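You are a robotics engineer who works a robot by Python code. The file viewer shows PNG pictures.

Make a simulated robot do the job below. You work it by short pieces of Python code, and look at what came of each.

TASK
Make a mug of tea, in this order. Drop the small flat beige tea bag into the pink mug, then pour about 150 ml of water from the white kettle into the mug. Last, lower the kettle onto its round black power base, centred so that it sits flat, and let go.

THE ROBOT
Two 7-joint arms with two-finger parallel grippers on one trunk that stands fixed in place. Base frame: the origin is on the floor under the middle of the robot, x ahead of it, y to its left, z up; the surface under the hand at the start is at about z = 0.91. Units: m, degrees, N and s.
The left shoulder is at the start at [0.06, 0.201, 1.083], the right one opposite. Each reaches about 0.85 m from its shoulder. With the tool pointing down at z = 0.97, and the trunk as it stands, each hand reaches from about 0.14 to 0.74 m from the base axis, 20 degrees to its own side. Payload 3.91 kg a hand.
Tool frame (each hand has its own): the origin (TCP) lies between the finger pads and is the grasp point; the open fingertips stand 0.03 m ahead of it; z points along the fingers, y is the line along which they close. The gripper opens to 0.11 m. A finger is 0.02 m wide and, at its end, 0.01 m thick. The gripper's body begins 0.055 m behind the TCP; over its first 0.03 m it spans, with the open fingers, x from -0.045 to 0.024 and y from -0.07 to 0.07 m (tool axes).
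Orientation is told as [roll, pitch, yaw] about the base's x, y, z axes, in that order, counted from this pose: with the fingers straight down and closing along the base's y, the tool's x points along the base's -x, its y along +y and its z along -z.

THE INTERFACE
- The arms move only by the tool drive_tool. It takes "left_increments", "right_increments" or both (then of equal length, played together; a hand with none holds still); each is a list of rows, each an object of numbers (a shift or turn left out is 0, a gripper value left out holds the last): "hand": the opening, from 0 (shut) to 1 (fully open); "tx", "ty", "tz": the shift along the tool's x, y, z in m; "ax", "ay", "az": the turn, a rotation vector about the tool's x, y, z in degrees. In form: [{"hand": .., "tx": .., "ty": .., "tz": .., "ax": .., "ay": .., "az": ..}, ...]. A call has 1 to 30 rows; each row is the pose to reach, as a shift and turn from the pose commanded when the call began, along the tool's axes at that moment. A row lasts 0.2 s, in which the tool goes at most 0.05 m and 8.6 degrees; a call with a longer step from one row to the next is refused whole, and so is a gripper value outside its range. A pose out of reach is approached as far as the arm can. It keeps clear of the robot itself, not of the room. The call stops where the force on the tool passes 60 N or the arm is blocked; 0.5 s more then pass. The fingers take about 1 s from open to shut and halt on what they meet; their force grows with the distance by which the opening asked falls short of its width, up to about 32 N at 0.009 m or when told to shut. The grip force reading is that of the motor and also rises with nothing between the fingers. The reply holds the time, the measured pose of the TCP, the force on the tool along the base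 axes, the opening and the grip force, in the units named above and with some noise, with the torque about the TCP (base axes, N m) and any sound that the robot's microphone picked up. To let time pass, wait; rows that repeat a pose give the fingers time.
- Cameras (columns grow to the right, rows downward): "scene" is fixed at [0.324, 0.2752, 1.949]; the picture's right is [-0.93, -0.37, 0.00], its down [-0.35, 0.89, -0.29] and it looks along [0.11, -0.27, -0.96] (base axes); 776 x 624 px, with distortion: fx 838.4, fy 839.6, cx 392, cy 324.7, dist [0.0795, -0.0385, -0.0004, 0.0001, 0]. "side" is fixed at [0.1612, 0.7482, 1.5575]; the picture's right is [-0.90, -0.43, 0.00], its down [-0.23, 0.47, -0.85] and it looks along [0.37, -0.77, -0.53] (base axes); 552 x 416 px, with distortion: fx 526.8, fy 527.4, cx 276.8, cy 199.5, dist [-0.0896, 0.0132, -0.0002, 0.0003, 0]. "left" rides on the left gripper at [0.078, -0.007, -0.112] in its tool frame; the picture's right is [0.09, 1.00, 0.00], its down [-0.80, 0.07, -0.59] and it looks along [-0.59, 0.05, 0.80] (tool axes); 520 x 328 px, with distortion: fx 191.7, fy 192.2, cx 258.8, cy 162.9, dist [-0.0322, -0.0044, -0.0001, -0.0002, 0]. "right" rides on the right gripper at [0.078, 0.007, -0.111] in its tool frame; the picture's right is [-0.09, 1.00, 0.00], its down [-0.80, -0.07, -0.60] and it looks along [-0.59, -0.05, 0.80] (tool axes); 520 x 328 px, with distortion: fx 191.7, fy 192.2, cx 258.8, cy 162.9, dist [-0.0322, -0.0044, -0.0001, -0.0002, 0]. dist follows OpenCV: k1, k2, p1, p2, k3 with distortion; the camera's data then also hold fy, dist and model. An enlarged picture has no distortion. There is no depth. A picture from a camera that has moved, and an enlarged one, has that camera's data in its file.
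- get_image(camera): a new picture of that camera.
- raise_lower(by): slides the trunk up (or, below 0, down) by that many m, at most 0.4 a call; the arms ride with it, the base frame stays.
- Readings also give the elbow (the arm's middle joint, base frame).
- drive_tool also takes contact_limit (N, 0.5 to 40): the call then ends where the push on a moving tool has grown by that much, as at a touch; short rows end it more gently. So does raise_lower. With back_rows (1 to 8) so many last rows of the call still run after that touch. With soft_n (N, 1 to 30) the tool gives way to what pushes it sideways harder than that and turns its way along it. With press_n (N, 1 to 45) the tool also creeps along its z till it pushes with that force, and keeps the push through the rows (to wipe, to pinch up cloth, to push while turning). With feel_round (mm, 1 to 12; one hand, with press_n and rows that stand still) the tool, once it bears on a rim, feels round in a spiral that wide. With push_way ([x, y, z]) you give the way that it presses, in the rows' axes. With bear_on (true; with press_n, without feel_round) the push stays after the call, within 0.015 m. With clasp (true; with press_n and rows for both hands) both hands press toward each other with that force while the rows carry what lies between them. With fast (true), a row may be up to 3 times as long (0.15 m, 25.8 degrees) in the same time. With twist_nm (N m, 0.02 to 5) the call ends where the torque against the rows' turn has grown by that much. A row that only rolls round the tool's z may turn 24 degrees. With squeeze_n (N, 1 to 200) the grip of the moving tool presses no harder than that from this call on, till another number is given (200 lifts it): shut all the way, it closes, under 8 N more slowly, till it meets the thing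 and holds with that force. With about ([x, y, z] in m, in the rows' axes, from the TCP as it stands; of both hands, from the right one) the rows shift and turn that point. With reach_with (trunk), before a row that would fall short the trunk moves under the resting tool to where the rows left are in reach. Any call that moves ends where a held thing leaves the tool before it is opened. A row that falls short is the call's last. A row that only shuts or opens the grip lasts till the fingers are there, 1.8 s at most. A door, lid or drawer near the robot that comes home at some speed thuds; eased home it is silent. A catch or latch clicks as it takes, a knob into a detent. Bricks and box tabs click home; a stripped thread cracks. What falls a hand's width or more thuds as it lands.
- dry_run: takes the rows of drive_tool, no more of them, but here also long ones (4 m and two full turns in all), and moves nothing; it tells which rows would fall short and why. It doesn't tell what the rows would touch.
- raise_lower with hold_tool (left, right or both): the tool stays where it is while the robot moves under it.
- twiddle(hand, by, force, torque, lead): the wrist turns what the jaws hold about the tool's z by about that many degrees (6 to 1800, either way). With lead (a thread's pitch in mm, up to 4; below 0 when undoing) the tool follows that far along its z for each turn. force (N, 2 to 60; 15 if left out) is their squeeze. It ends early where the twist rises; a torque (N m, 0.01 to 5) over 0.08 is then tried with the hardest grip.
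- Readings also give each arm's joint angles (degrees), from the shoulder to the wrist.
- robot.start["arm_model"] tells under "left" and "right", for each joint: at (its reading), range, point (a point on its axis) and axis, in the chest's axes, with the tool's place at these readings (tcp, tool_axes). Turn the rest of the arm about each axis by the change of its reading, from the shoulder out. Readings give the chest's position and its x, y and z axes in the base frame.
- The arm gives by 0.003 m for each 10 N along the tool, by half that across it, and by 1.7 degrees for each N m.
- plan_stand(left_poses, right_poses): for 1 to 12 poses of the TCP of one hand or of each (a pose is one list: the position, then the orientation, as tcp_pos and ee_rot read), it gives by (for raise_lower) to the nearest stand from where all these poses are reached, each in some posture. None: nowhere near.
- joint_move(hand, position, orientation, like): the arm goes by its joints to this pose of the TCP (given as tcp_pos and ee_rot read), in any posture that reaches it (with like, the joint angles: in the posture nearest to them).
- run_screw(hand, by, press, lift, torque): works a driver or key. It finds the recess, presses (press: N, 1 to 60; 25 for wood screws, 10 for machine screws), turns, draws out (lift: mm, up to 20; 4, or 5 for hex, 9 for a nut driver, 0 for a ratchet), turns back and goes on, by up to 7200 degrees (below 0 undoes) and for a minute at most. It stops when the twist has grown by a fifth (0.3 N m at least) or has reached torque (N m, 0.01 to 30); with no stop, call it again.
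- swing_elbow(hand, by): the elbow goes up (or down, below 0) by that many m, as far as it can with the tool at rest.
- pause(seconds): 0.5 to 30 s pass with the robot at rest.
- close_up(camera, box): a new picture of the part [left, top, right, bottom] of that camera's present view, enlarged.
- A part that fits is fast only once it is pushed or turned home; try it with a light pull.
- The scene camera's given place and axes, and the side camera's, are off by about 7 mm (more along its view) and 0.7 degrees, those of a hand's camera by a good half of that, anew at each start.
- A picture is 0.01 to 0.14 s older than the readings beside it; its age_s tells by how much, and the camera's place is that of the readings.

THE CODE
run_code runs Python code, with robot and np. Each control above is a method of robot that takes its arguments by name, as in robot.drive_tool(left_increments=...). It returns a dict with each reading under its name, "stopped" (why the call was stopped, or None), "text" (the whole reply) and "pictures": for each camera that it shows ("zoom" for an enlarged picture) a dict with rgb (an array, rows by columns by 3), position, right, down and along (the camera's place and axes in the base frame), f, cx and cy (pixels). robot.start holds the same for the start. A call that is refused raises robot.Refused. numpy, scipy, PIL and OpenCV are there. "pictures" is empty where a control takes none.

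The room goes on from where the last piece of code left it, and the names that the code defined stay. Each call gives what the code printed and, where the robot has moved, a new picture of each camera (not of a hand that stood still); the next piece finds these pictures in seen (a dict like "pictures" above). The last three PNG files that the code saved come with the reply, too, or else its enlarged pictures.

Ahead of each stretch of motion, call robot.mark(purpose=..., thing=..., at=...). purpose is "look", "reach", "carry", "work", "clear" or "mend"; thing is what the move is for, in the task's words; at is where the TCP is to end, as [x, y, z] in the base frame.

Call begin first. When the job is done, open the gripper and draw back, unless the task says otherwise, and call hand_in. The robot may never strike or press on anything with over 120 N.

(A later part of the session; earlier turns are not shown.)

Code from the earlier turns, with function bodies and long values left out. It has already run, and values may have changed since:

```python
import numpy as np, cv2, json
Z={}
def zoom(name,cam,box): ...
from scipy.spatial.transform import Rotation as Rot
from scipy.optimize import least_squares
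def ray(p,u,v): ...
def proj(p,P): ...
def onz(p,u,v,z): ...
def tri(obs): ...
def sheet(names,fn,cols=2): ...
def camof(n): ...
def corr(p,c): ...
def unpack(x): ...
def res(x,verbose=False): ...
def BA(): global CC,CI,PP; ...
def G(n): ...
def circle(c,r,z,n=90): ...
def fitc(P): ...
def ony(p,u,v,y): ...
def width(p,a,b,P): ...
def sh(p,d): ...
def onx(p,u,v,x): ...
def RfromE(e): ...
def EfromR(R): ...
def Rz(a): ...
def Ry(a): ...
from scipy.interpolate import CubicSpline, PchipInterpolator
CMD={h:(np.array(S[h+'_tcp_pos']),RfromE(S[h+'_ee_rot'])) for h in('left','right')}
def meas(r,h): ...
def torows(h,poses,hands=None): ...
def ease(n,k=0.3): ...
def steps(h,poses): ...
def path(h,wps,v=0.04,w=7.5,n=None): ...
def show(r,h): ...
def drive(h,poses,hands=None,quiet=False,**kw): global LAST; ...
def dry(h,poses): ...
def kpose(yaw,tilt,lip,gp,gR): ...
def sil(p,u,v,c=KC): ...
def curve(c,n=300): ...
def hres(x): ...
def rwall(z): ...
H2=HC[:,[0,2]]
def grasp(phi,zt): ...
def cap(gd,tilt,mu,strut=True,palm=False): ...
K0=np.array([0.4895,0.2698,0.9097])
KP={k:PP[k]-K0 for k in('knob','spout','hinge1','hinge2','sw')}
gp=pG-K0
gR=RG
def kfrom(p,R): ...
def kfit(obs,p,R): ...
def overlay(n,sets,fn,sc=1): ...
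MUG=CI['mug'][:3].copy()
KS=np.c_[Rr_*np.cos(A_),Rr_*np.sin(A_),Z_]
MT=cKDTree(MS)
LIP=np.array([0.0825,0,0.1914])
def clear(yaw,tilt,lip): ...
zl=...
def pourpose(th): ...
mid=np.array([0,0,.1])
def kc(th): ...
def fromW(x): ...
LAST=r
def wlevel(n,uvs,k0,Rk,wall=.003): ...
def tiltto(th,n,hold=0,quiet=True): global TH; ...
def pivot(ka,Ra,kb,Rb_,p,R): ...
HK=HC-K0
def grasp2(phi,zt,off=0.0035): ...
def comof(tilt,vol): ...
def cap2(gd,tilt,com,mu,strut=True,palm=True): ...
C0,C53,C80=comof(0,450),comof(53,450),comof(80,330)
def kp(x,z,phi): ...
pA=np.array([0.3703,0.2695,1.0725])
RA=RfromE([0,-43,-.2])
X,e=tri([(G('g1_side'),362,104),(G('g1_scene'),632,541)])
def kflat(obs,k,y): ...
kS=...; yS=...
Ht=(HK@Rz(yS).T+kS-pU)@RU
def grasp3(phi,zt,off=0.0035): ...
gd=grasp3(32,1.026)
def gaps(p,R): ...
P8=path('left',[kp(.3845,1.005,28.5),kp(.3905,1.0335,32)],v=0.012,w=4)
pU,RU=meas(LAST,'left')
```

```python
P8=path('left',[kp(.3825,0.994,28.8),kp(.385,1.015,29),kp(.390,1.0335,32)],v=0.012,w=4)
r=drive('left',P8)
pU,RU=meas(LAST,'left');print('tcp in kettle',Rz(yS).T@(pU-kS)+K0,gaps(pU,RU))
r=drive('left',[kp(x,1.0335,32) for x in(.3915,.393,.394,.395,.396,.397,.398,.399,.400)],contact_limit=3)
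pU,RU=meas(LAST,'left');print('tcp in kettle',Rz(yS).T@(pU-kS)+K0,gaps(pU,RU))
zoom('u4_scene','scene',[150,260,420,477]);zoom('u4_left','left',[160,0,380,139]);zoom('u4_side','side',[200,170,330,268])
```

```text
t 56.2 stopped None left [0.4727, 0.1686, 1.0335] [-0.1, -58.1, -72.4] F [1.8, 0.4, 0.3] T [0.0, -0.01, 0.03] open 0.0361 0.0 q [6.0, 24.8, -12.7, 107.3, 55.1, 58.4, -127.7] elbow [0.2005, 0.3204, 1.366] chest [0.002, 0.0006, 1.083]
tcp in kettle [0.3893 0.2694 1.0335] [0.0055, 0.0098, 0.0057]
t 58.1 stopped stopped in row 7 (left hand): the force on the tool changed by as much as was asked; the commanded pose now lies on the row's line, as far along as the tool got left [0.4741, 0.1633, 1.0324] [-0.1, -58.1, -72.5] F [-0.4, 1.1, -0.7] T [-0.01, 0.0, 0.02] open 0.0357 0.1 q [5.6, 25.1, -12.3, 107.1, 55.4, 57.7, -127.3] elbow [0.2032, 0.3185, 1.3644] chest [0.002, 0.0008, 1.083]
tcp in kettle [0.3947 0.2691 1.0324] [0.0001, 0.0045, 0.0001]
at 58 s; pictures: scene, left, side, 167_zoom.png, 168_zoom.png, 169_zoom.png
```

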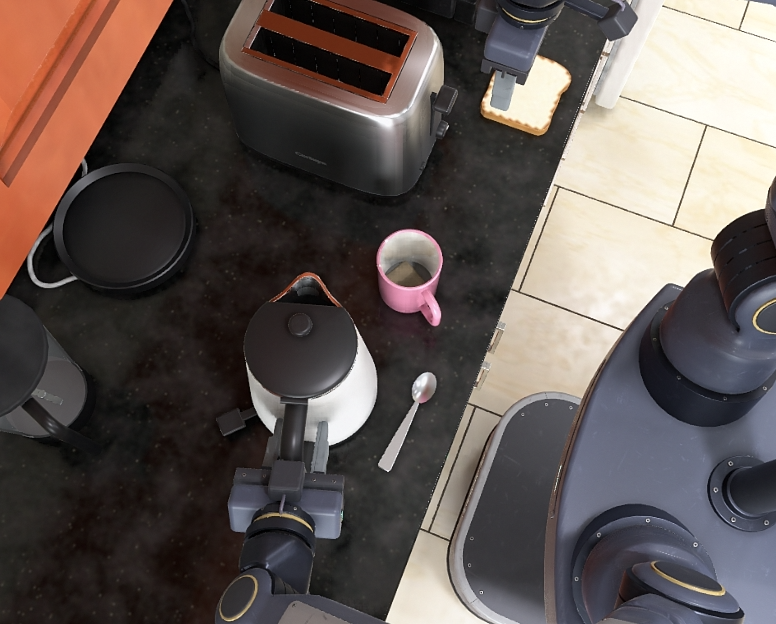

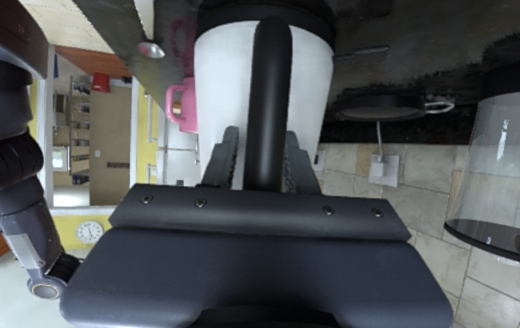

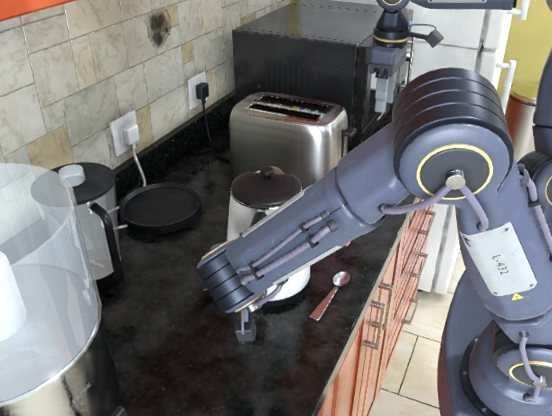

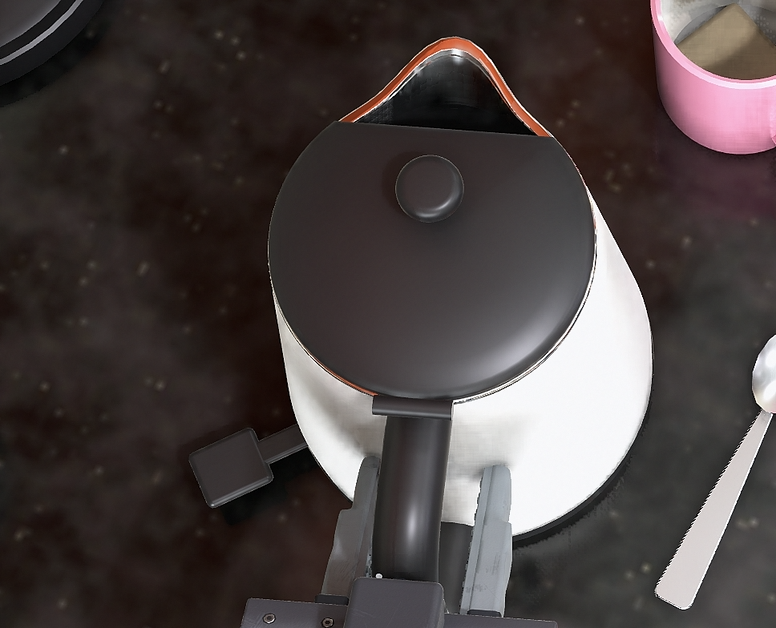

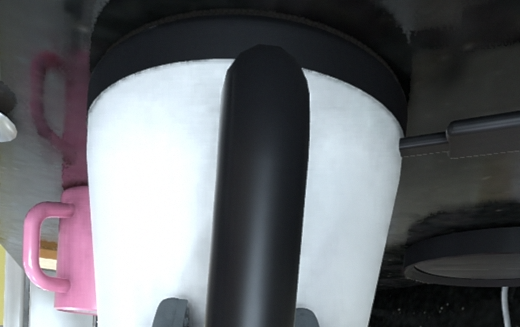

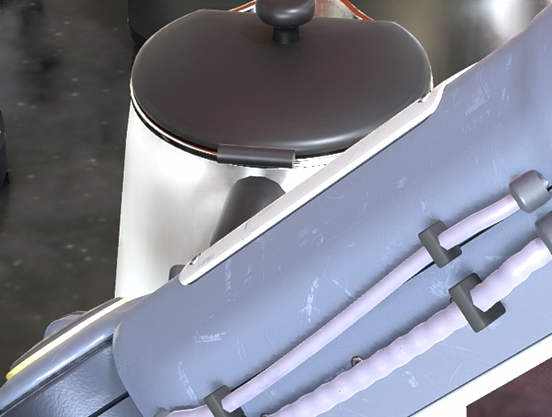

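```python
r=drive('left',[CMD['left']],[0.0],squeeze_n=200)
pG,RG=meas(r,'left')
zoom('u5_left','left',[170,0,400,145]);zoom('u5_scene','scene',[150,260,420,477])
if r['left_opening']>0.015 and not r['stopped']:
    p0,Q0=CMD['left']
    robot.mark(purpose='carry',thing='white kettle',at=[0.39,0.08,1.14])
    P=path('left',[(p0+[0,0,0.022],Q0@Ry(-1.5))],v=0.007)
    r=drive('left',P+[P[-1]]*2);print(r.get('left_mean force'))
zoom('u6_left','left',[170,0,400,145]);zoom('u6_scene','scene',[150,260,420,477])
sheet(['u5_left','u6_left'],'a.png');sheet(['u5_scene','u6_scene'],'b.png')
```

```text
t 58.9 stopped None left [0.4747, 0.1629, 1.0339] [0.0, -58.0, -72.3] F [0.3, 1.9, 0.6] T [0.04, 0.07, 0.02] open 0.0227 31.9 q [5.6, 25.0, -12.4, 107.0, 55.3, 57.8, -127.1] elbow [0.2028, 0.3185, 1.3653] chest [0.002, 0.001, 1.083]
t 60.4 stopped None left [0.4748, 0.1633, 1.0535] [0.3, -58.4, -72.8] F [0.3, 0.5, -9.7] T [0.47, 0.17, -0.01] open 0.0227 32.7 q [4.6, 22.7, -12.3, 106.4, 53.8, 59.0, -124.1] elbow [0.1893, 0.3161, 1.3719] chest [0.0011, -0.0001, 1.0835]
[0.14, -0.07, -10.27]
a.png ['u5_left', 'u6_left'] cell 600 400
b.png ['u5_scene', 'u6_scene'] cell 800 700
at 60 s; pictures: scene, left, side, a.png, b.png
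```

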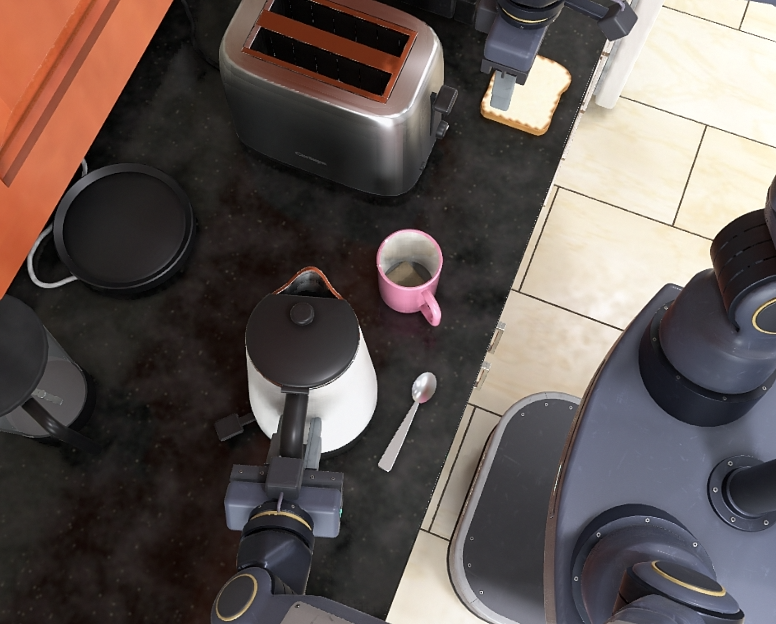

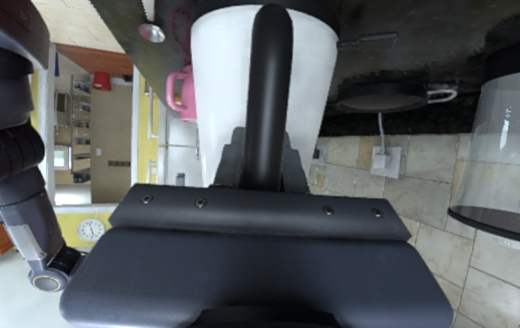

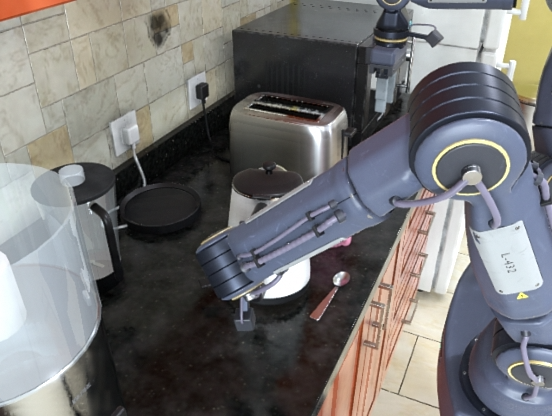

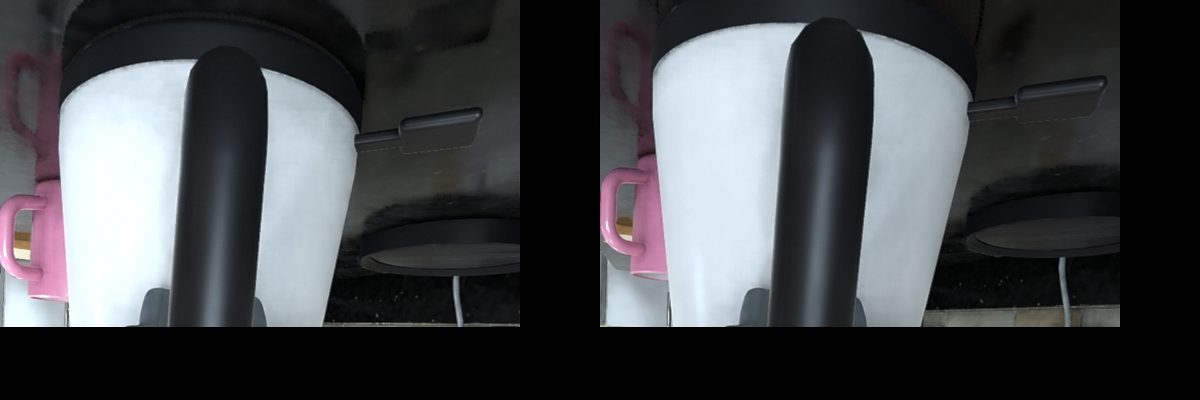

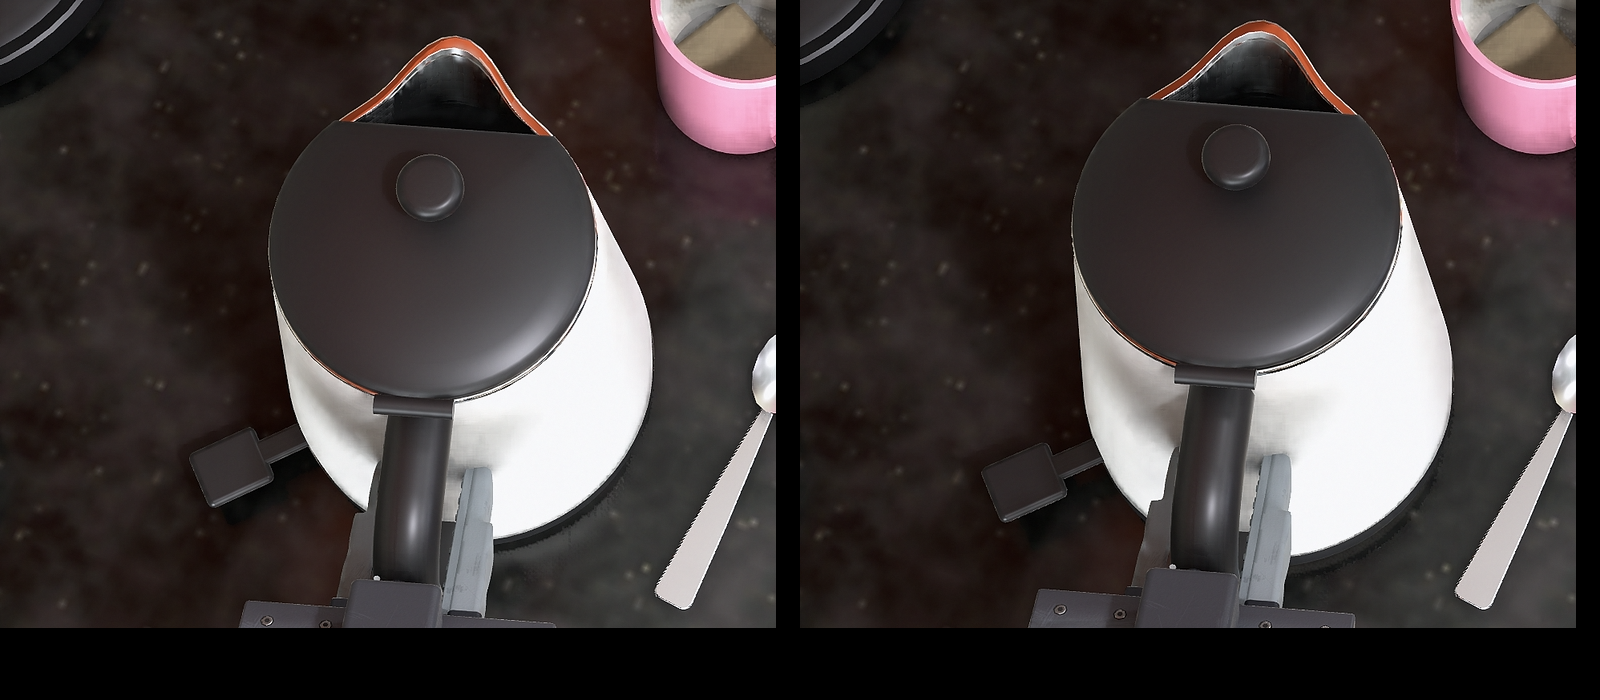

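```python
pH,RH_=meas(LAST,'left')
def track(a,b,uv,guess,w=18,s=8):
    A=cv2.cvtColor(Z[a]['rgb'],cv2.COLOR_RGB2GRAY).astype(np.float32);B=cv2.cvtColor(Z[b]['rgb'],cv2.COLOR_RGB2GRAY).astype(np.float32)
    A=np.pad(np.sqrt(A),60,mode='edge');B=np.pad(np.sqrt(B),60,mode='edge');u,v=np.add(uv,60);gu,gv=np.add(guess,60)
    T=cv2.resize(A[v-w:v+w+1,u-w:u+w+1],None,fx=5,fy=5,interpolation=cv2.INTER_CUBIC);I=cv2.resize(B[gv-w-s:gv+w+s+1,gu-w-s:gu+w+s+1],None,fx=5,fy=5,interpolation=cv2.INTER_CUBIC)
    m=cv2.matchTemplate(I,T,cv2.TM_CCOEFF_NORMED);_,mx,_,l=cv2.minMaxLoc(m)
    return np.array([guess[0]-s+l[0]/5,guess[1]-s+l[1]/5]),mx
RkS=Rz(yS)
# features: picture, pixel before, guess after, height before, body
F=[('scene',(430,188),(436,157),1.1307,'k',36),('scene',(376,404),(378,374),1.108,'k',14),('scene',(452,409),(455,379),1.108,'k',14),('scene',(455,42),(461,26),1.101,'k',16),('scene',(231,467),(224,482),.9335,'k',44),('scene',(552,135),(557,114),1.104,'k',12),
 ('scene',(267,620),(260,609),None,'t',6),('scene',(478,472),(475,458),None,'t2',12),('left',(441,131),(462,100),'sw','k',40),('left',(228,52),(232,24),'hb','k',20)]
obs=[]
for cam,uv,gs,z,b,w in F:
    q,mx=track('u5_'+cam,'u6_'+cam,uv,gs,w);ga=G('u5_'+cam);o,d=ray(ga,*uv)
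    ref={'t':pG+RG@[-.0235,.045,-.065],'t2':pG+RG@[-.01,-.017,.028]}.get(b)
    if z=='sw':ref=kS+RkS@KP['sw']
    if z=='hb':ref=kS+RkS@(np.array([.372,K0[1],.947])-K0)
    X=onz(ga,*uv,z) if ref is None else o+d*((ref-o)@d)
    obs.append((cam,X,q,b,z));print(cam,uv,q,round(mx,2))
def fm(x,v=False):
    # tool motion x[:6]; kettle in tool: dx,dz,dth about the pinch, + small dy,rx,rz
    Rt=Rot.from_rotvec(x[3:6]).as_matrix()@RH_;pt=pH+x[:3];pin=np.array([0,0,-.0327]);A=Rot.from_rotvec([x[10],x[8],x[11]]).as_matrix();r=[]
    for cam,X,q,b,z in obs:
        Xt=RG.T@(X-pG)
        if b=='k':Xt=A@(Xt-pin)+pin+[x[6],x[9],x[7]]
        e=(proj(G('u5_left'),pG+RG@Xt)[0]-q)/(2 if z=='hb' else .7) if cam=='left' else (proj(G('u6_scene'),pt+Rt@Xt)[0]-q)/.5
        r+=list(e)
    if v:print(np.round(r,1))
    return np.r_[r,x[:3]/.001,x[3:6]/.0025,x[9]/.0002,x[10:]/.01]
s=least_squares(fm,np.zeros(12),x_scale=.001);fm(s.x,True);sd_=np.sqrt(np.diag(np.linalg.inv(s.jac.T@s.jac)))
print('tool corr',s.x[:3],'pinch shift x,z mm',s.x[6:8]*1e3,sd_[6:8]*1e3,'rot',np.degrees(s.x[[8,10,11]]))
zoom('u7_scene','scene',[235,375,365,480]);zoom('u7_left','left',[205,100,325,176])
```

```text
scene (430, 188) [435.8 157.2] 0.91
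scene (376, 404) [377.2 374. ] 0.8
scene (452, 409) [454.  380.4] 0.93
scene (455, 42) [462.  26.] 0.88
scene (231, 467) [224. 482.] 0.91
scene (552, 135) [556. 114.] 0.87
scene (267, 620) [260.2 608.8] 0.93
scene (478, 472) [476.4 459. ] 0.96
left (441, 131) [457.4 100. ] 0.88
left (228, 52) [231.6  23.8] 0.97
[-1.3 -0.2 -0.2  0.3  0.2 -1.8 -1.9  0.6  0.7 -1.4  2.7  2.2  0.1  0.8 -0.5 -0.2  1.5  0.  -0.8  0.8]
tool corr [-0.0006 -0.0015  0.0015] pinch shift x,z mm [-0.3147  1.472 ] [0.3137 0.3701] rot [ 5.6813  0.1607 -0.1504]
at 60 s; pictures: 178_zoom.png, 179_zoom.png
```

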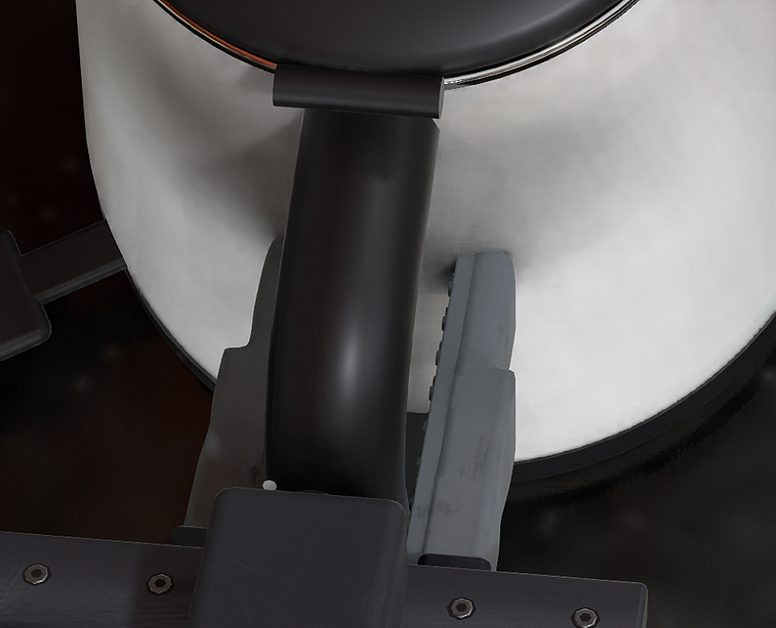

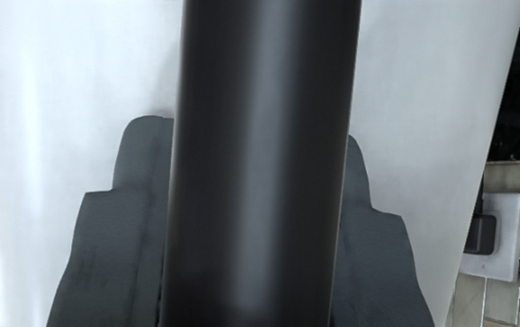

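```python
x=s.x;pin=np.array([0,0,-.0327]);A=Rot.from_rotvec([x[10],x[8],x[11]]).as_matrix()
relk0=RG.T@(kS-pG);relR0=RG.T@RkS
relk=A@(relk0-pin)+pin+[x[6],x[9],x[7]];relR=A@relR0
def setrel(rk,rR):
    global gp,gR
    gR=rR.T;gp=-rR.T@rk
setrel(relk,relR)
pT=pH+x[:3];RT=Rot.from_rotvec(x[3:6]).as_matrix()@RH_
kN,RN=kfrom(pT,RT);E=kN+RN@[.0785,0,0];print(kN,Rot.from_matrix(RN).as_euler('xyz',degrees=True),'edge',E)
print('cmd',CMD['left'][0],EfromR(CMD['left'][1]))
ax=Rz(yS)[:,1];t0=Rot.from_matrix(RN).as_euler('xyz',degrees=True)[1];pc0,Rc0=CMD['left']
def rock(th):
    D=Rot.from_rotvec(ax*(th-t0),degrees=True).as_matrix();return E+D@(pc0-E)-[0,0,.0015*min(1,(th-t0)/4)],D@Rc0
YP=-85
def pourpose(th,off=0.012): return kpose(YP,th,[*(MUG[:2]-off*Rz(YP)[:2,0]),float(zl(th))],gp,gR)
def toW(p,R):
    k,Rk_=kfrom(p,R);e=Rot.from_matrix(Rk_).as_euler('xyz',degrees=True);return np.array([*(k+Rk_@mid),e[2],e[1]])
wa=toW(*rock(35));wb=toW(*pourpose(52));print(wa,wb)
W=np.array([toW(*rock(t)) for t in(t0,10,15,20,25,30,35)]+[[*(wa[:3]+[-.004,.008,.016]),-73.5,39.5],[*(.5*(wa[:3]+wb[:3])+[0,.018,.016]),-79,45.5],wb])
sW=np.array([0,10-t0,15-t0,20-t0,25-t0,30-t0,35-t0,41-t0,52-t0,64-t0]);fW=PchipInterpolator(sW/sW[-1],W)
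P9=[fromW(x_) for x_ in fW(np.clip(ease(30,.18),0,1))];print(steps('left',P9))
for p,R in P9:
    k,Rk_=kfrom(p,R);Q=KS@Rk_.T+k;print('tcp',p,'tilt %.0f'%toW(p,R)[4],'edge',k+Rk_@[.0785,0,0],'mug clr',round(MT.query(Q)[0].min(),3),'ymin',round(Q[:,1].min(),3))
dry('left',P9[1::2]+[pourpose(t) for t in range(55,101,5)])
```

```text
[0.4988 0.0842 0.9191] [  0.0685   5.5065 -72.4986] edge [0.5223 0.0097 0.9116]
cmd [0.4741 0.1633 1.0544] [ -0.1044 -59.6    -72.4948]
[  0.5204   0.016    1.0388 -72.7298  33.5739] [  0.4342   0.0368   1.0563 -85.      52.    ]
(np.float64(0.010740415711152319), np.float64(2.485531659871224))
tcp [0.4741 0.1627 1.0549] tilt 4 edge [0.5226 0.0076 0.9149] mug clr 0.067 ymin -0.011
tcp [0.4746 0.1612 1.0565] tilt 5 edge [0.5227 0.0076 0.9146] mug clr 0.067 ymin -0.014
tcp [0.4755 0.1585 1.059 ] tilt 6 edge [0.5227 0.0075 0.9141] mug clr 0.067 ymin -0.017
tcp [0.4767 0.1546 1.0627] tilt 8 edge [0.5227 0.0074 0.9136] mug clr 0.066 ymin -0.022
tcp [0.4783 0.1495 1.0676] tilt 10 edge [0.5228 0.0073 0.9132] mug clr 0.063 ymin -0.029
tcp [0.4804 0.1432 1.0735] tilt 12 edge [0.5228 0.0072 0.9132] mug clr 0.06 ymin -0.036
tcp [0.4825 0.1366 1.0793] tilt 14 edge [0.5229 0.0071 0.9131] mug clr 0.057 ymin -0.044
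tcp [0.4846 0.1298 1.0846] tilt 17 edge [0.523 0.007 0.913] mug clr 0.054 ymin -0.051
tcp [0.4868 0.1228 1.0897] tilt 19 edge [0.523  0.0069 0.9129] mug clr 0.05 ymin -0.059
tcp [0.4891 0.1156 1.0945] tilt 21 edge [0.5231 0.0068 0.9128] mug clr 0.047 ymin -0.066
tcp [0.4915 0.1083 1.0989] tilt 24 edge [0.5232 0.0067 0.9126] mug clr 0.044 ymin -0.073
tcp [0.4939 0.1007 1.103 ] tilt 26 edge [0.5232 0.0066 0.9125] mug clr 0.041 ymin -0.08
tcp [0.4963 0.093  1.1068] tilt 29 edge [0.5233 0.0065 0.9124] mug clr 0.037 ymin -0.087
tcp [0.4992 0.0839 1.1101] tilt 31 edge [0.5237 0.0052 0.912 ] mug clr 0.033 ymin -0.095
tcp [0.5015 0.0767 1.1133] tilt 33 edge [0.5236 0.0059 0.912 ] mug clr 0.031 ymin -0.101
tcp [0.502  0.0751 1.1204] tilt 36 edge [0.5213 0.0126 0.9161] mug clr 0.033 ymin -0.101
tcp [0.5014 0.076  1.1311] tilt 38 edge [0.5178 0.0217 0.9242] mug clr 0.039 ymin -0.098
tcp [0.4999 0.0776 1.1375] tilt 40 edge [0.5139 0.0297 0.9289] mug clr 0.042 ymin -0.095
tcp [0.495  0.0811 1.1417] tilt 42 edge [0.5069 0.0381 0.9318] mug clr 0.045 ymin -0.091
tcp [0.4875 0.0855 1.1451] tilt 43 edge [0.4973 0.0467 0.9344] mug clr 0.048 ymin -0.086
tcp [0.4788 0.0891 1.1478] tilt 44 edge [0.4866 0.0542 0.9363] mug clr 0.049 ymin -0.082
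tcp [0.4704 0.0902 1.1496] tilt 45 edge [0.4766 0.0595 0.9373] mug clr 0.049 ymin -0.08
tcp [0.4631 0.0886 1.1505] tilt 46 edge [0.4678 0.0625 0.9376] mug clr 0.047 ymin -0.08
tcp [0.4558 0.0866 1.1509] tilt 48 edge [0.4593 0.0651 0.9375] mug clr 0.045 ymin -0.081
tcp [0.4485 0.0838 1.1506] tilt 49 edge [0.4508 0.067  0.9368] mug clr 0.041 ymin -0.082
tcp [0.4422 0.0808 1.1499] tilt 50 edge [0.4438 0.0679 0.9358] mug clr 0.037 ymin -0.084
tcp [0.4374 0.0778 1.149 ] tilt 51 edge [0.4384 0.068  0.9347] mug clr 0.034 ymin -0.085
tcp [0.4338 0.0753 1.1481] tilt 52 edge [0.4346 0.0677 0.9338] mug clr 0.031 ymin -0.087
tcp [0.4317 0.0736 1.1475] tilt 52 edge [0.4323 0.0673 0.9331] mug clr 0.03 ymin -0.088
tcp [0.431  0.073  1.1473] tilt 52 edge [0.4316 0.0672 0.9329] mug clr 0.029 ymin -0.089
left hand would fall short: row 25 (row 25: joint 6 at its end (1 is at the shoulder); short by 0.015 m and 4.0 degrees; the last pose is in reach with the trunk moved by 0.05 m; with reach_with the robot looks for a place from which the rows are in reach)
at 60 s; pictures: scene, side
```

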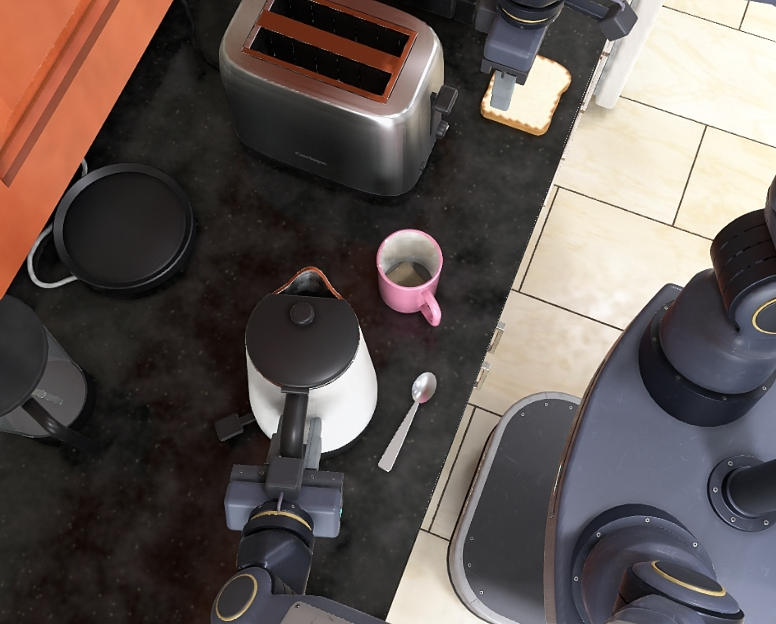

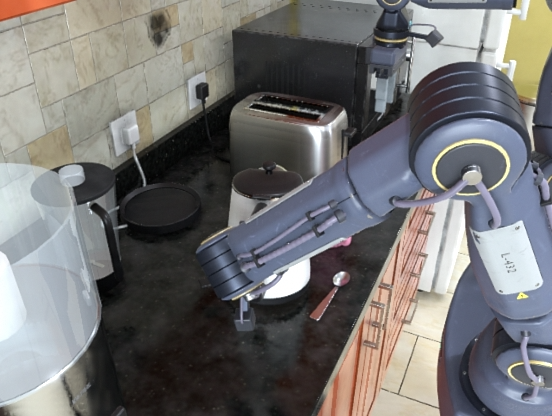

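```python
def rock(th):
    D=Rot.from_rotvec(ax*(th-t0),degrees=True).as_matrix();return E+D@(pc0-E)-[0,0,.003*min(1,(th-t0)/8)],D@Rc0
wa=toW(*rock(37))
W=np.array([toW(*rock(t)) for t in(t0,10,15,20,25,31,37)]+[[*(wa[:3]+[-.004,.009,.017]),-73.5,41],[*(.5*(wa[:3]+wb[:3])+[0,.018,.016]),-79,46.5],wb])
sW=np.array([t0,10,15,20,25,31,37,44,55,67])-t0;fW=PchipInterpolator(sW/sW[-1],W)
P9=[fromW(x_) for x_ in fW(np.clip(ease(30,.18),0,1))];print(steps('left',P9),min(MT.query(KS@kfrom(*q)[1].T+kfrom(*q)[0])[0].min() for q in P9))
robot.mark(purpose='carry',thing='white kettle',at=list(map(float,P9[-1][0])))
r=drive('left',P9)
zoom('v1_left','left',[170,0,400,145]);zoom('v1_right','right',[325,55,465,143])
k0,Rk=kfrom(*meas(LAST,'left'));Pk=np.array([k0+Rk@v for v in KP.values()]);print(toW(*meas(LAST,'left')),k0+Rk@LIP)
sheet(['u6_left','v1_left'],'a.png');overlay('v1_right',[(Pk,(0,255,0))],'b.png',2)
```

```text
(np.float64(0.010869990906414138), np.float64(2.5800944607868246)) 0.02801177703289617
t 66.7 stopped None left [0.4333, 0.0711, 1.1481] [0.4, -11.7, -85.0] F [-0.6, 0.0, -13.2] T [0.01, -0.02, -0.01] open 0.0227 31.9 q [-39.6, 19.4, -18.2, 89.9, -2.5, 73.4, -62.2] elbow [0.1469, 0.244, 1.4076] chest [0.0011, -0.0006, 1.0834]
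[  0.437    0.0349   1.0571 -84.5328  51.9799] [ 0.4481 -0.0874  1.0484]
a.png ['u6_left', 'v1_left'] cell 600 400
at 67 s; pictures: scene, left, side, a.png, b.png
```

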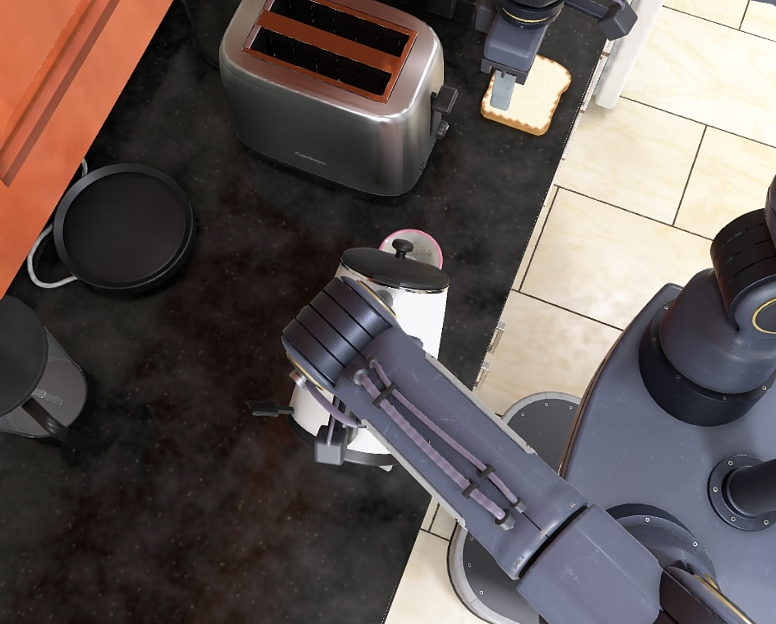

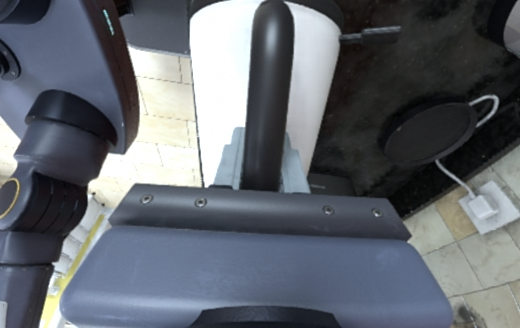

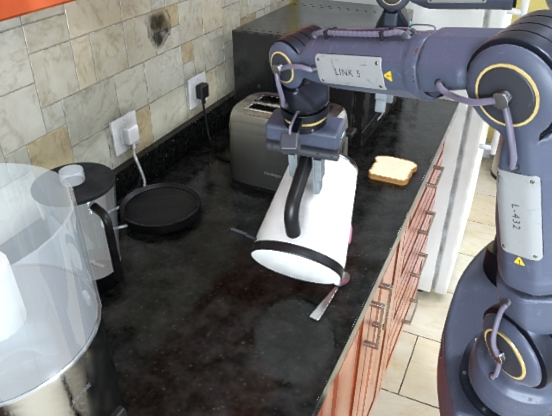

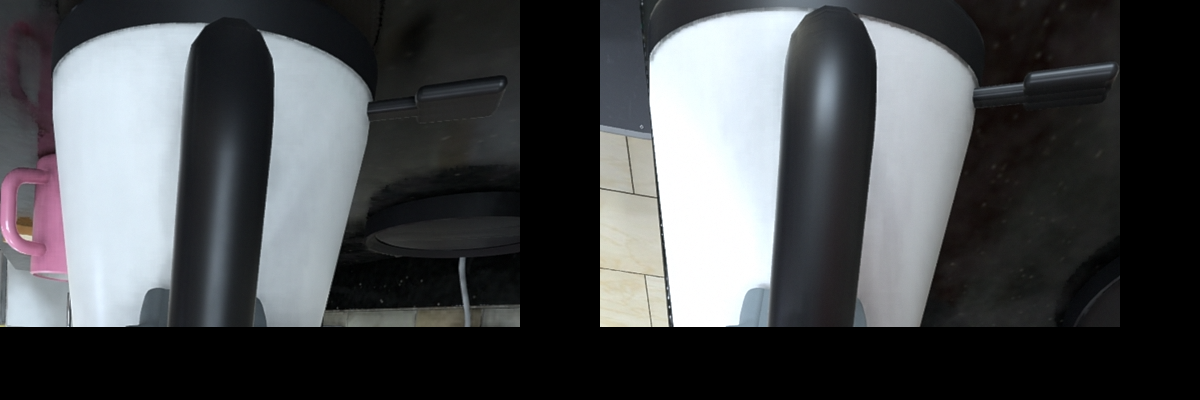

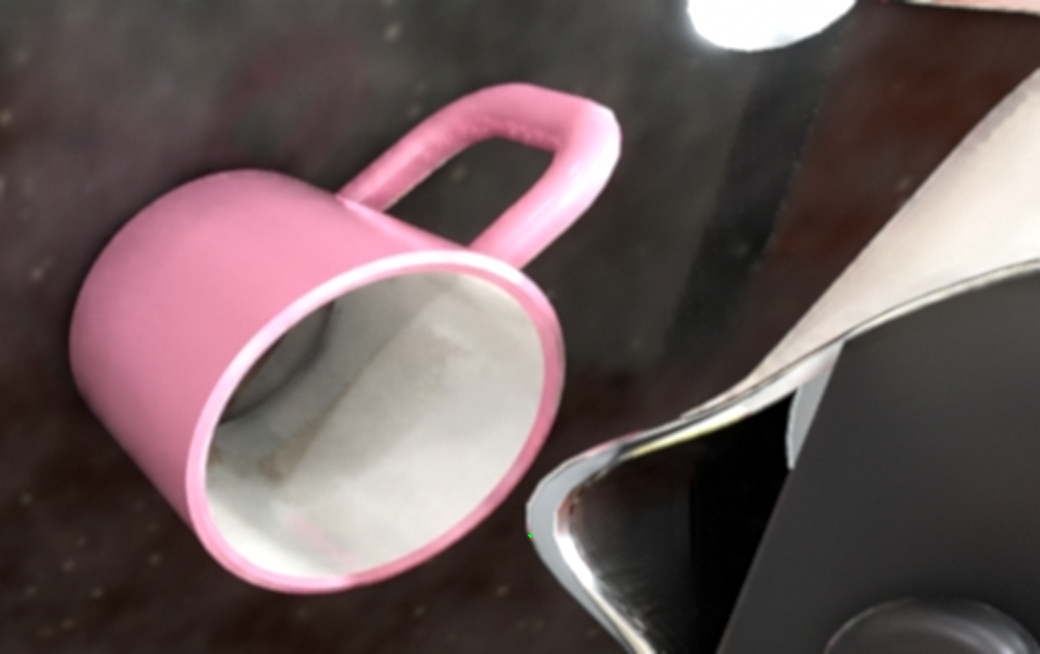

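```python
zoom('v2_right','right',[340,60,520,230]);zoom('v2_side','side',[215,130,435,296]);zoom('v2_scene','scene',[235,215,500,428])
sheet(['v2_right','v2_side'],'a.png');sheet(['v2_scene'],'b.png',1)
for n in ['v2_right','v1_left','v2_side','v2_scene']: print(n,proj(G(n),Pk).round(1).tolist())
```

```text
a.png ['v2_right', 'v2_side'] cell 600 500
b.png ['v2_scene'] cell 800 700
v2_right [[293.0, 181.8], [183.4, 136.8], [502.3, 236.1], [554.5, 189.7], [424.7, 197.8]]
v1_left [[187.5, 473.4], [191.3, 400.0], [223.4, 501.6], [160.7, 499.0], [462.2, 102.1]]
v2_side [[285.1, 55.1], [284.9, 129.2], [243.2, 31.9], [283.8, 38.0], [57.7, 250.8]]
v2_scene [[489.4, 79.6], [496.1, 108.8], [398.9, 180.4], [479.0, 202.2], [85.1, 552.7]]
at 67 s; pictures: a.png, b.png
```

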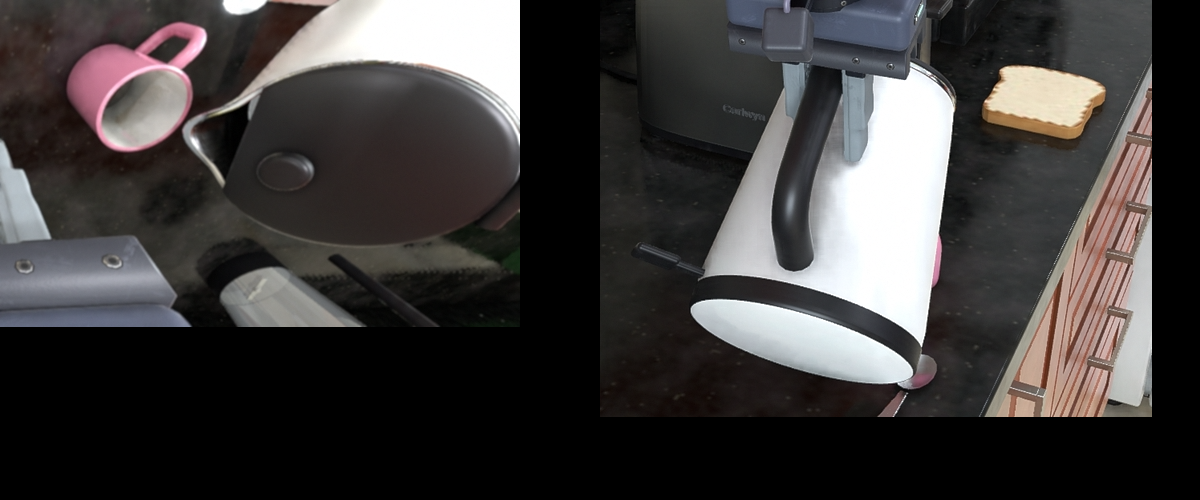

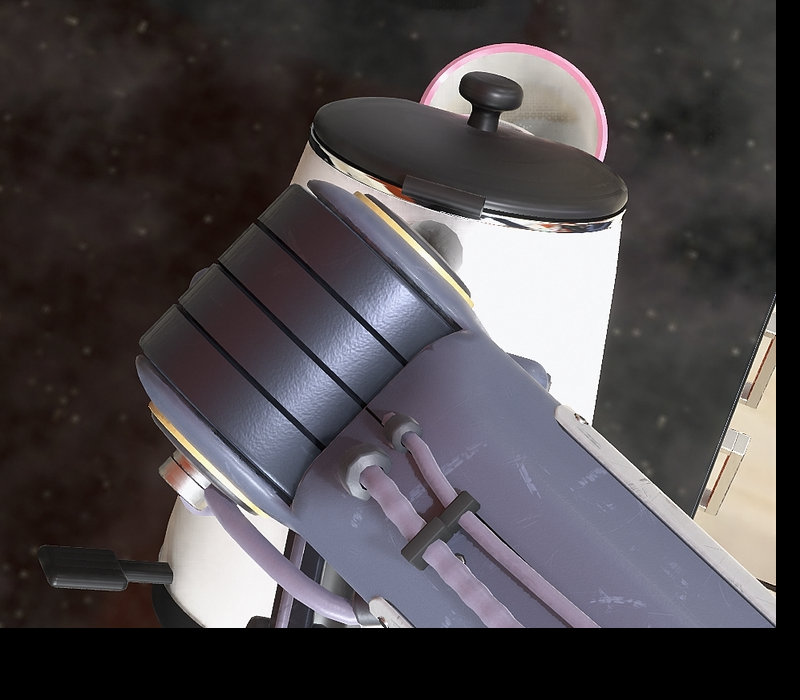

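```python
pL,RL=meas(LAST,'left')
k1,Rk1=kfit([('knob','v2_right',284,172),('spout','v2_right',183,132),('sw','v1_left',470,88),('sw','v2_side',55,255),('sw','v2_scene',82,567),('knob','v2_scene',491,84),('hinge1','v2_scene',403,185),('hinge2','v2_scene',484,208)],pL,RL)
relk=RL.T@(k1-pL);relR=RL.T@Rk1;setrel(relk,relR);print('lip',k1+Rk1@LIP,MUG)
def bandv(n):
    im=cv2.cvtColor(Z[n]['rgb'],cv2.COLOR_RGB2GRAY).astype(float);c=im[:,125:145].mean(1);w=c[190:230].mean();v=200
    while v>0 and c[v]>.5*w:v-=1
    return v+(.5*w-c[v])/(c[v+1]-c[v])
print([bandv(n) for n in('u5_left','u6_left','v1_left')]);BV0=bandv('v1_left');PXD=(bandv('u5_left')-bandv('u6_left'))/5.68
relk1,relR1=relk.copy(),relR.copy()
def upd_slip():
    zoom('w_left','left',[170,0,400,145]);a=(bandv('w_left')-BV0)/PXD
    A=Ry(-a);setrel(A@(relk1-pin)+pin,A@relR1);return a
def state(r):
    a=upd_slip();k0,Rk=kfrom(*meas(r,'left'));th=np.degrees(np.arccos(Rk[2,2]))
    print('t',r['t'],r['stopped'],'slip %.1f tilt %.1f'%(a,th),'lip-mug',k0+Rk@LIP-MUG,'F',r['left_ft_force'][2],r.get('left_mean force'),'T',r['left_torque'][0],[l for l in r['text'].split('\n') if 'sound' in l]);return th
def tiltto(th,n,hold=0):
    a=toW(*CMD['left']);ka,Ra=kfrom(*CMD['left']);la=ka+Ra@LIP;kb,Rb_=kfrom(*pourpose(th));lb=kb+Rb_@LIP
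    P=[kpose(a[3]+(YP-a[3])*s_,a[4]+(th-a[4])*s_,la+(lb-la)*s_,gp,gR) for s_ in (ease(n) if n>2 else np.arange(1,n+1)/n)]
    return drive('left',P+[P[-1]]*hold,quiet=True)
print(toW(*CMD['left']),EfromR(CMD['left'][1]),EfromR(pourpose(toW(*CMD['left'])[4])[1]))
robot.mark(purpose='work',thing='pour water from the white kettle into the pink mug',at=list(map(float,pourpose(74)[0])))
r=tiltto(64,8,3);state(r)
zoom('v3_right','right',[325,55,465,143])
k0,Rk=kfrom(*meas(LAST,'left'));Pk=np.array([k0+Rk@v for v in KP.values()]);overlay('v3_right',[(Pk,(0,255,0))],'b.png',2)
```

```text
pred [0.43   0.1134 0.9955] [  0.3358  51.9799 -84.5328] fit [0.4292 0.1198 0.9957] [  1.9062  54.3843 -82.6283] [ 0.6  2.8 -0.5  1.  -1.5  1.   1.4 -2.6  1.2 -2.  -2.8  7.   0.8  0.1 -0.3 -1.5]
lip [ 0.449  -0.0829  1.0401] [ 0.446  -0.0975  1.0042]
[np.float64(64.15234950859951), np.float64(26.74610576923077), np.float64(12.03962947189097)]
[  0.4336   0.0407   1.0532 -83.1186  54.4112] [  0.1887 -11.681  -85.1598] [ -0.7336 -11.7018 -85.5918]
t 69.0 None slip -0.1 tilt 64.2 lip-mug [-0.0006  0.0109  0.0232] F -13.0 [-0.18, 0.01, -12.84] T -0.2 []
at 69 s; pictures: scene, left, side, b.png
```

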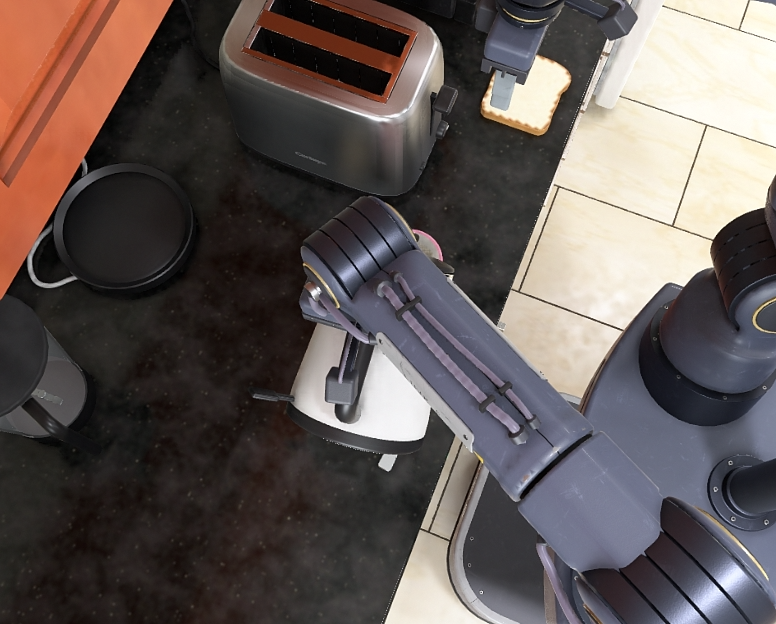

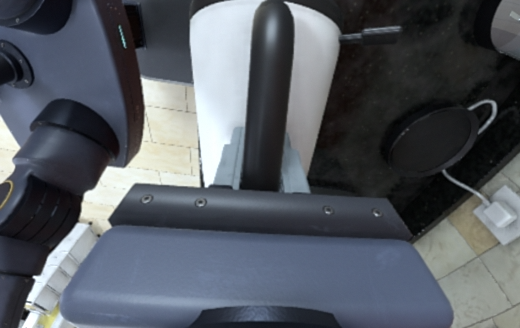

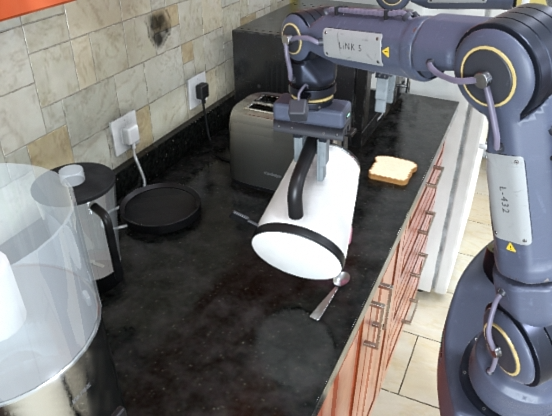

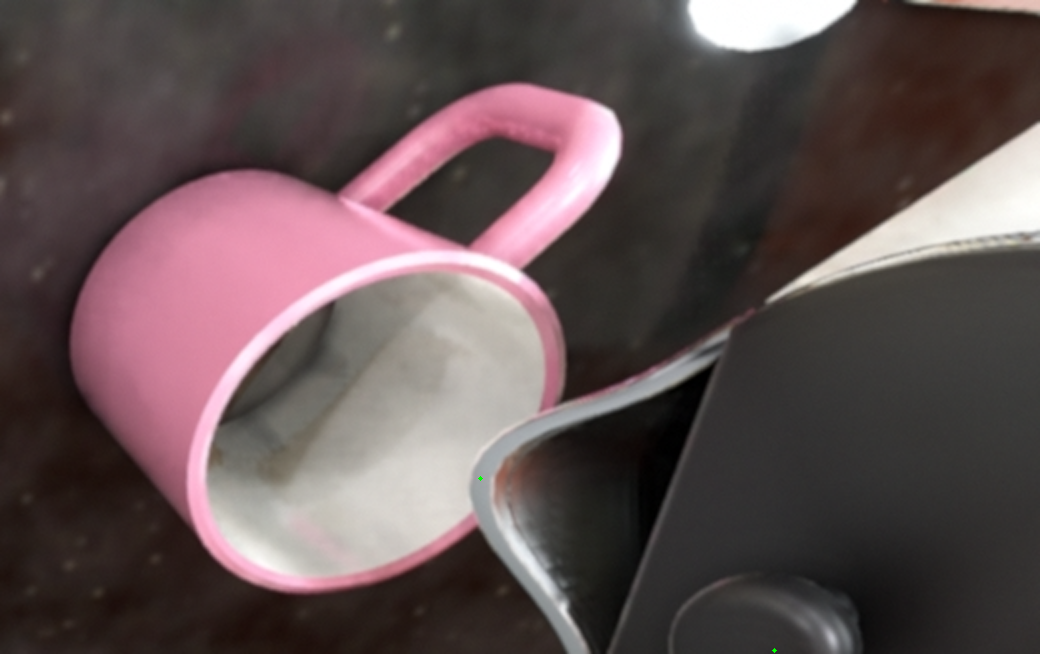

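```python
BOX=[335,70,425,140]
def mugshot(name):
    zoom(name+'_right','right',BOX);return Z[name+'_right']['rgb']
ref=mugshot('m0');g_=G('m0_right')
mask=np.zeros(ref.shape[:2],np.uint8);cv2.fillPoly(mask,[proj(g_,circle(MUG,.033,1.004)).astype(np.int32)],1)
k0,Rk=kfrom(*meas(LAST,'left'));ul=proj(g_,k0+Rk@LIP)[0];mask[:,int(ul[0])-35:]=0;mask=mask>0
def change(a,b):
    A=cv2.GaussianBlur(a.astype(float),(0,0),2);B=cv2.GaussianBlur(b.astype(float),(0,0),2)
    B*=np.median(A[mask])/np.median(B[mask]);return np.percentile(np.abs(A-B).max(2)[mask],98)
names=['m0_right'];TH=64.;prev=ref
for i in range(1,5):
    TH+=1.5;r=tiltto(TH,2);state(r);cur=mugshot('m%d'%i);names.append('m%d_right'%i);c=change(prev,cur);prev=cur;print('change',round(c,1))
    if c>16 or r['stopped'] or abs((bandv('w_left')-BV0)/PXD)>1:break
sheet(names,'a.png',3)
```

```text
t 70.7 None slip 0.0 tilt 65.3 lip-mug [-0.0005  0.0093  0.0246] F -13.0 None T -0.27 []
change 5.4
t 71.9 None slip 0.4 tilt 66.5 lip-mug [0.0002 0.0094 0.024 ] F -13.2 None T -0.32 []
change 3.1
t 72.9 None slip 1.3 tilt 67.4 lip-mug [0.0005 0.0081 0.024 ] F -12.5 None T -0.28 []
change 9.5
a.png ['m0_right', 'm1_right', 'm2_right', 'm3_right'] cell 600 400
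at 73 s; pictures: scene, left, side, a.png
```

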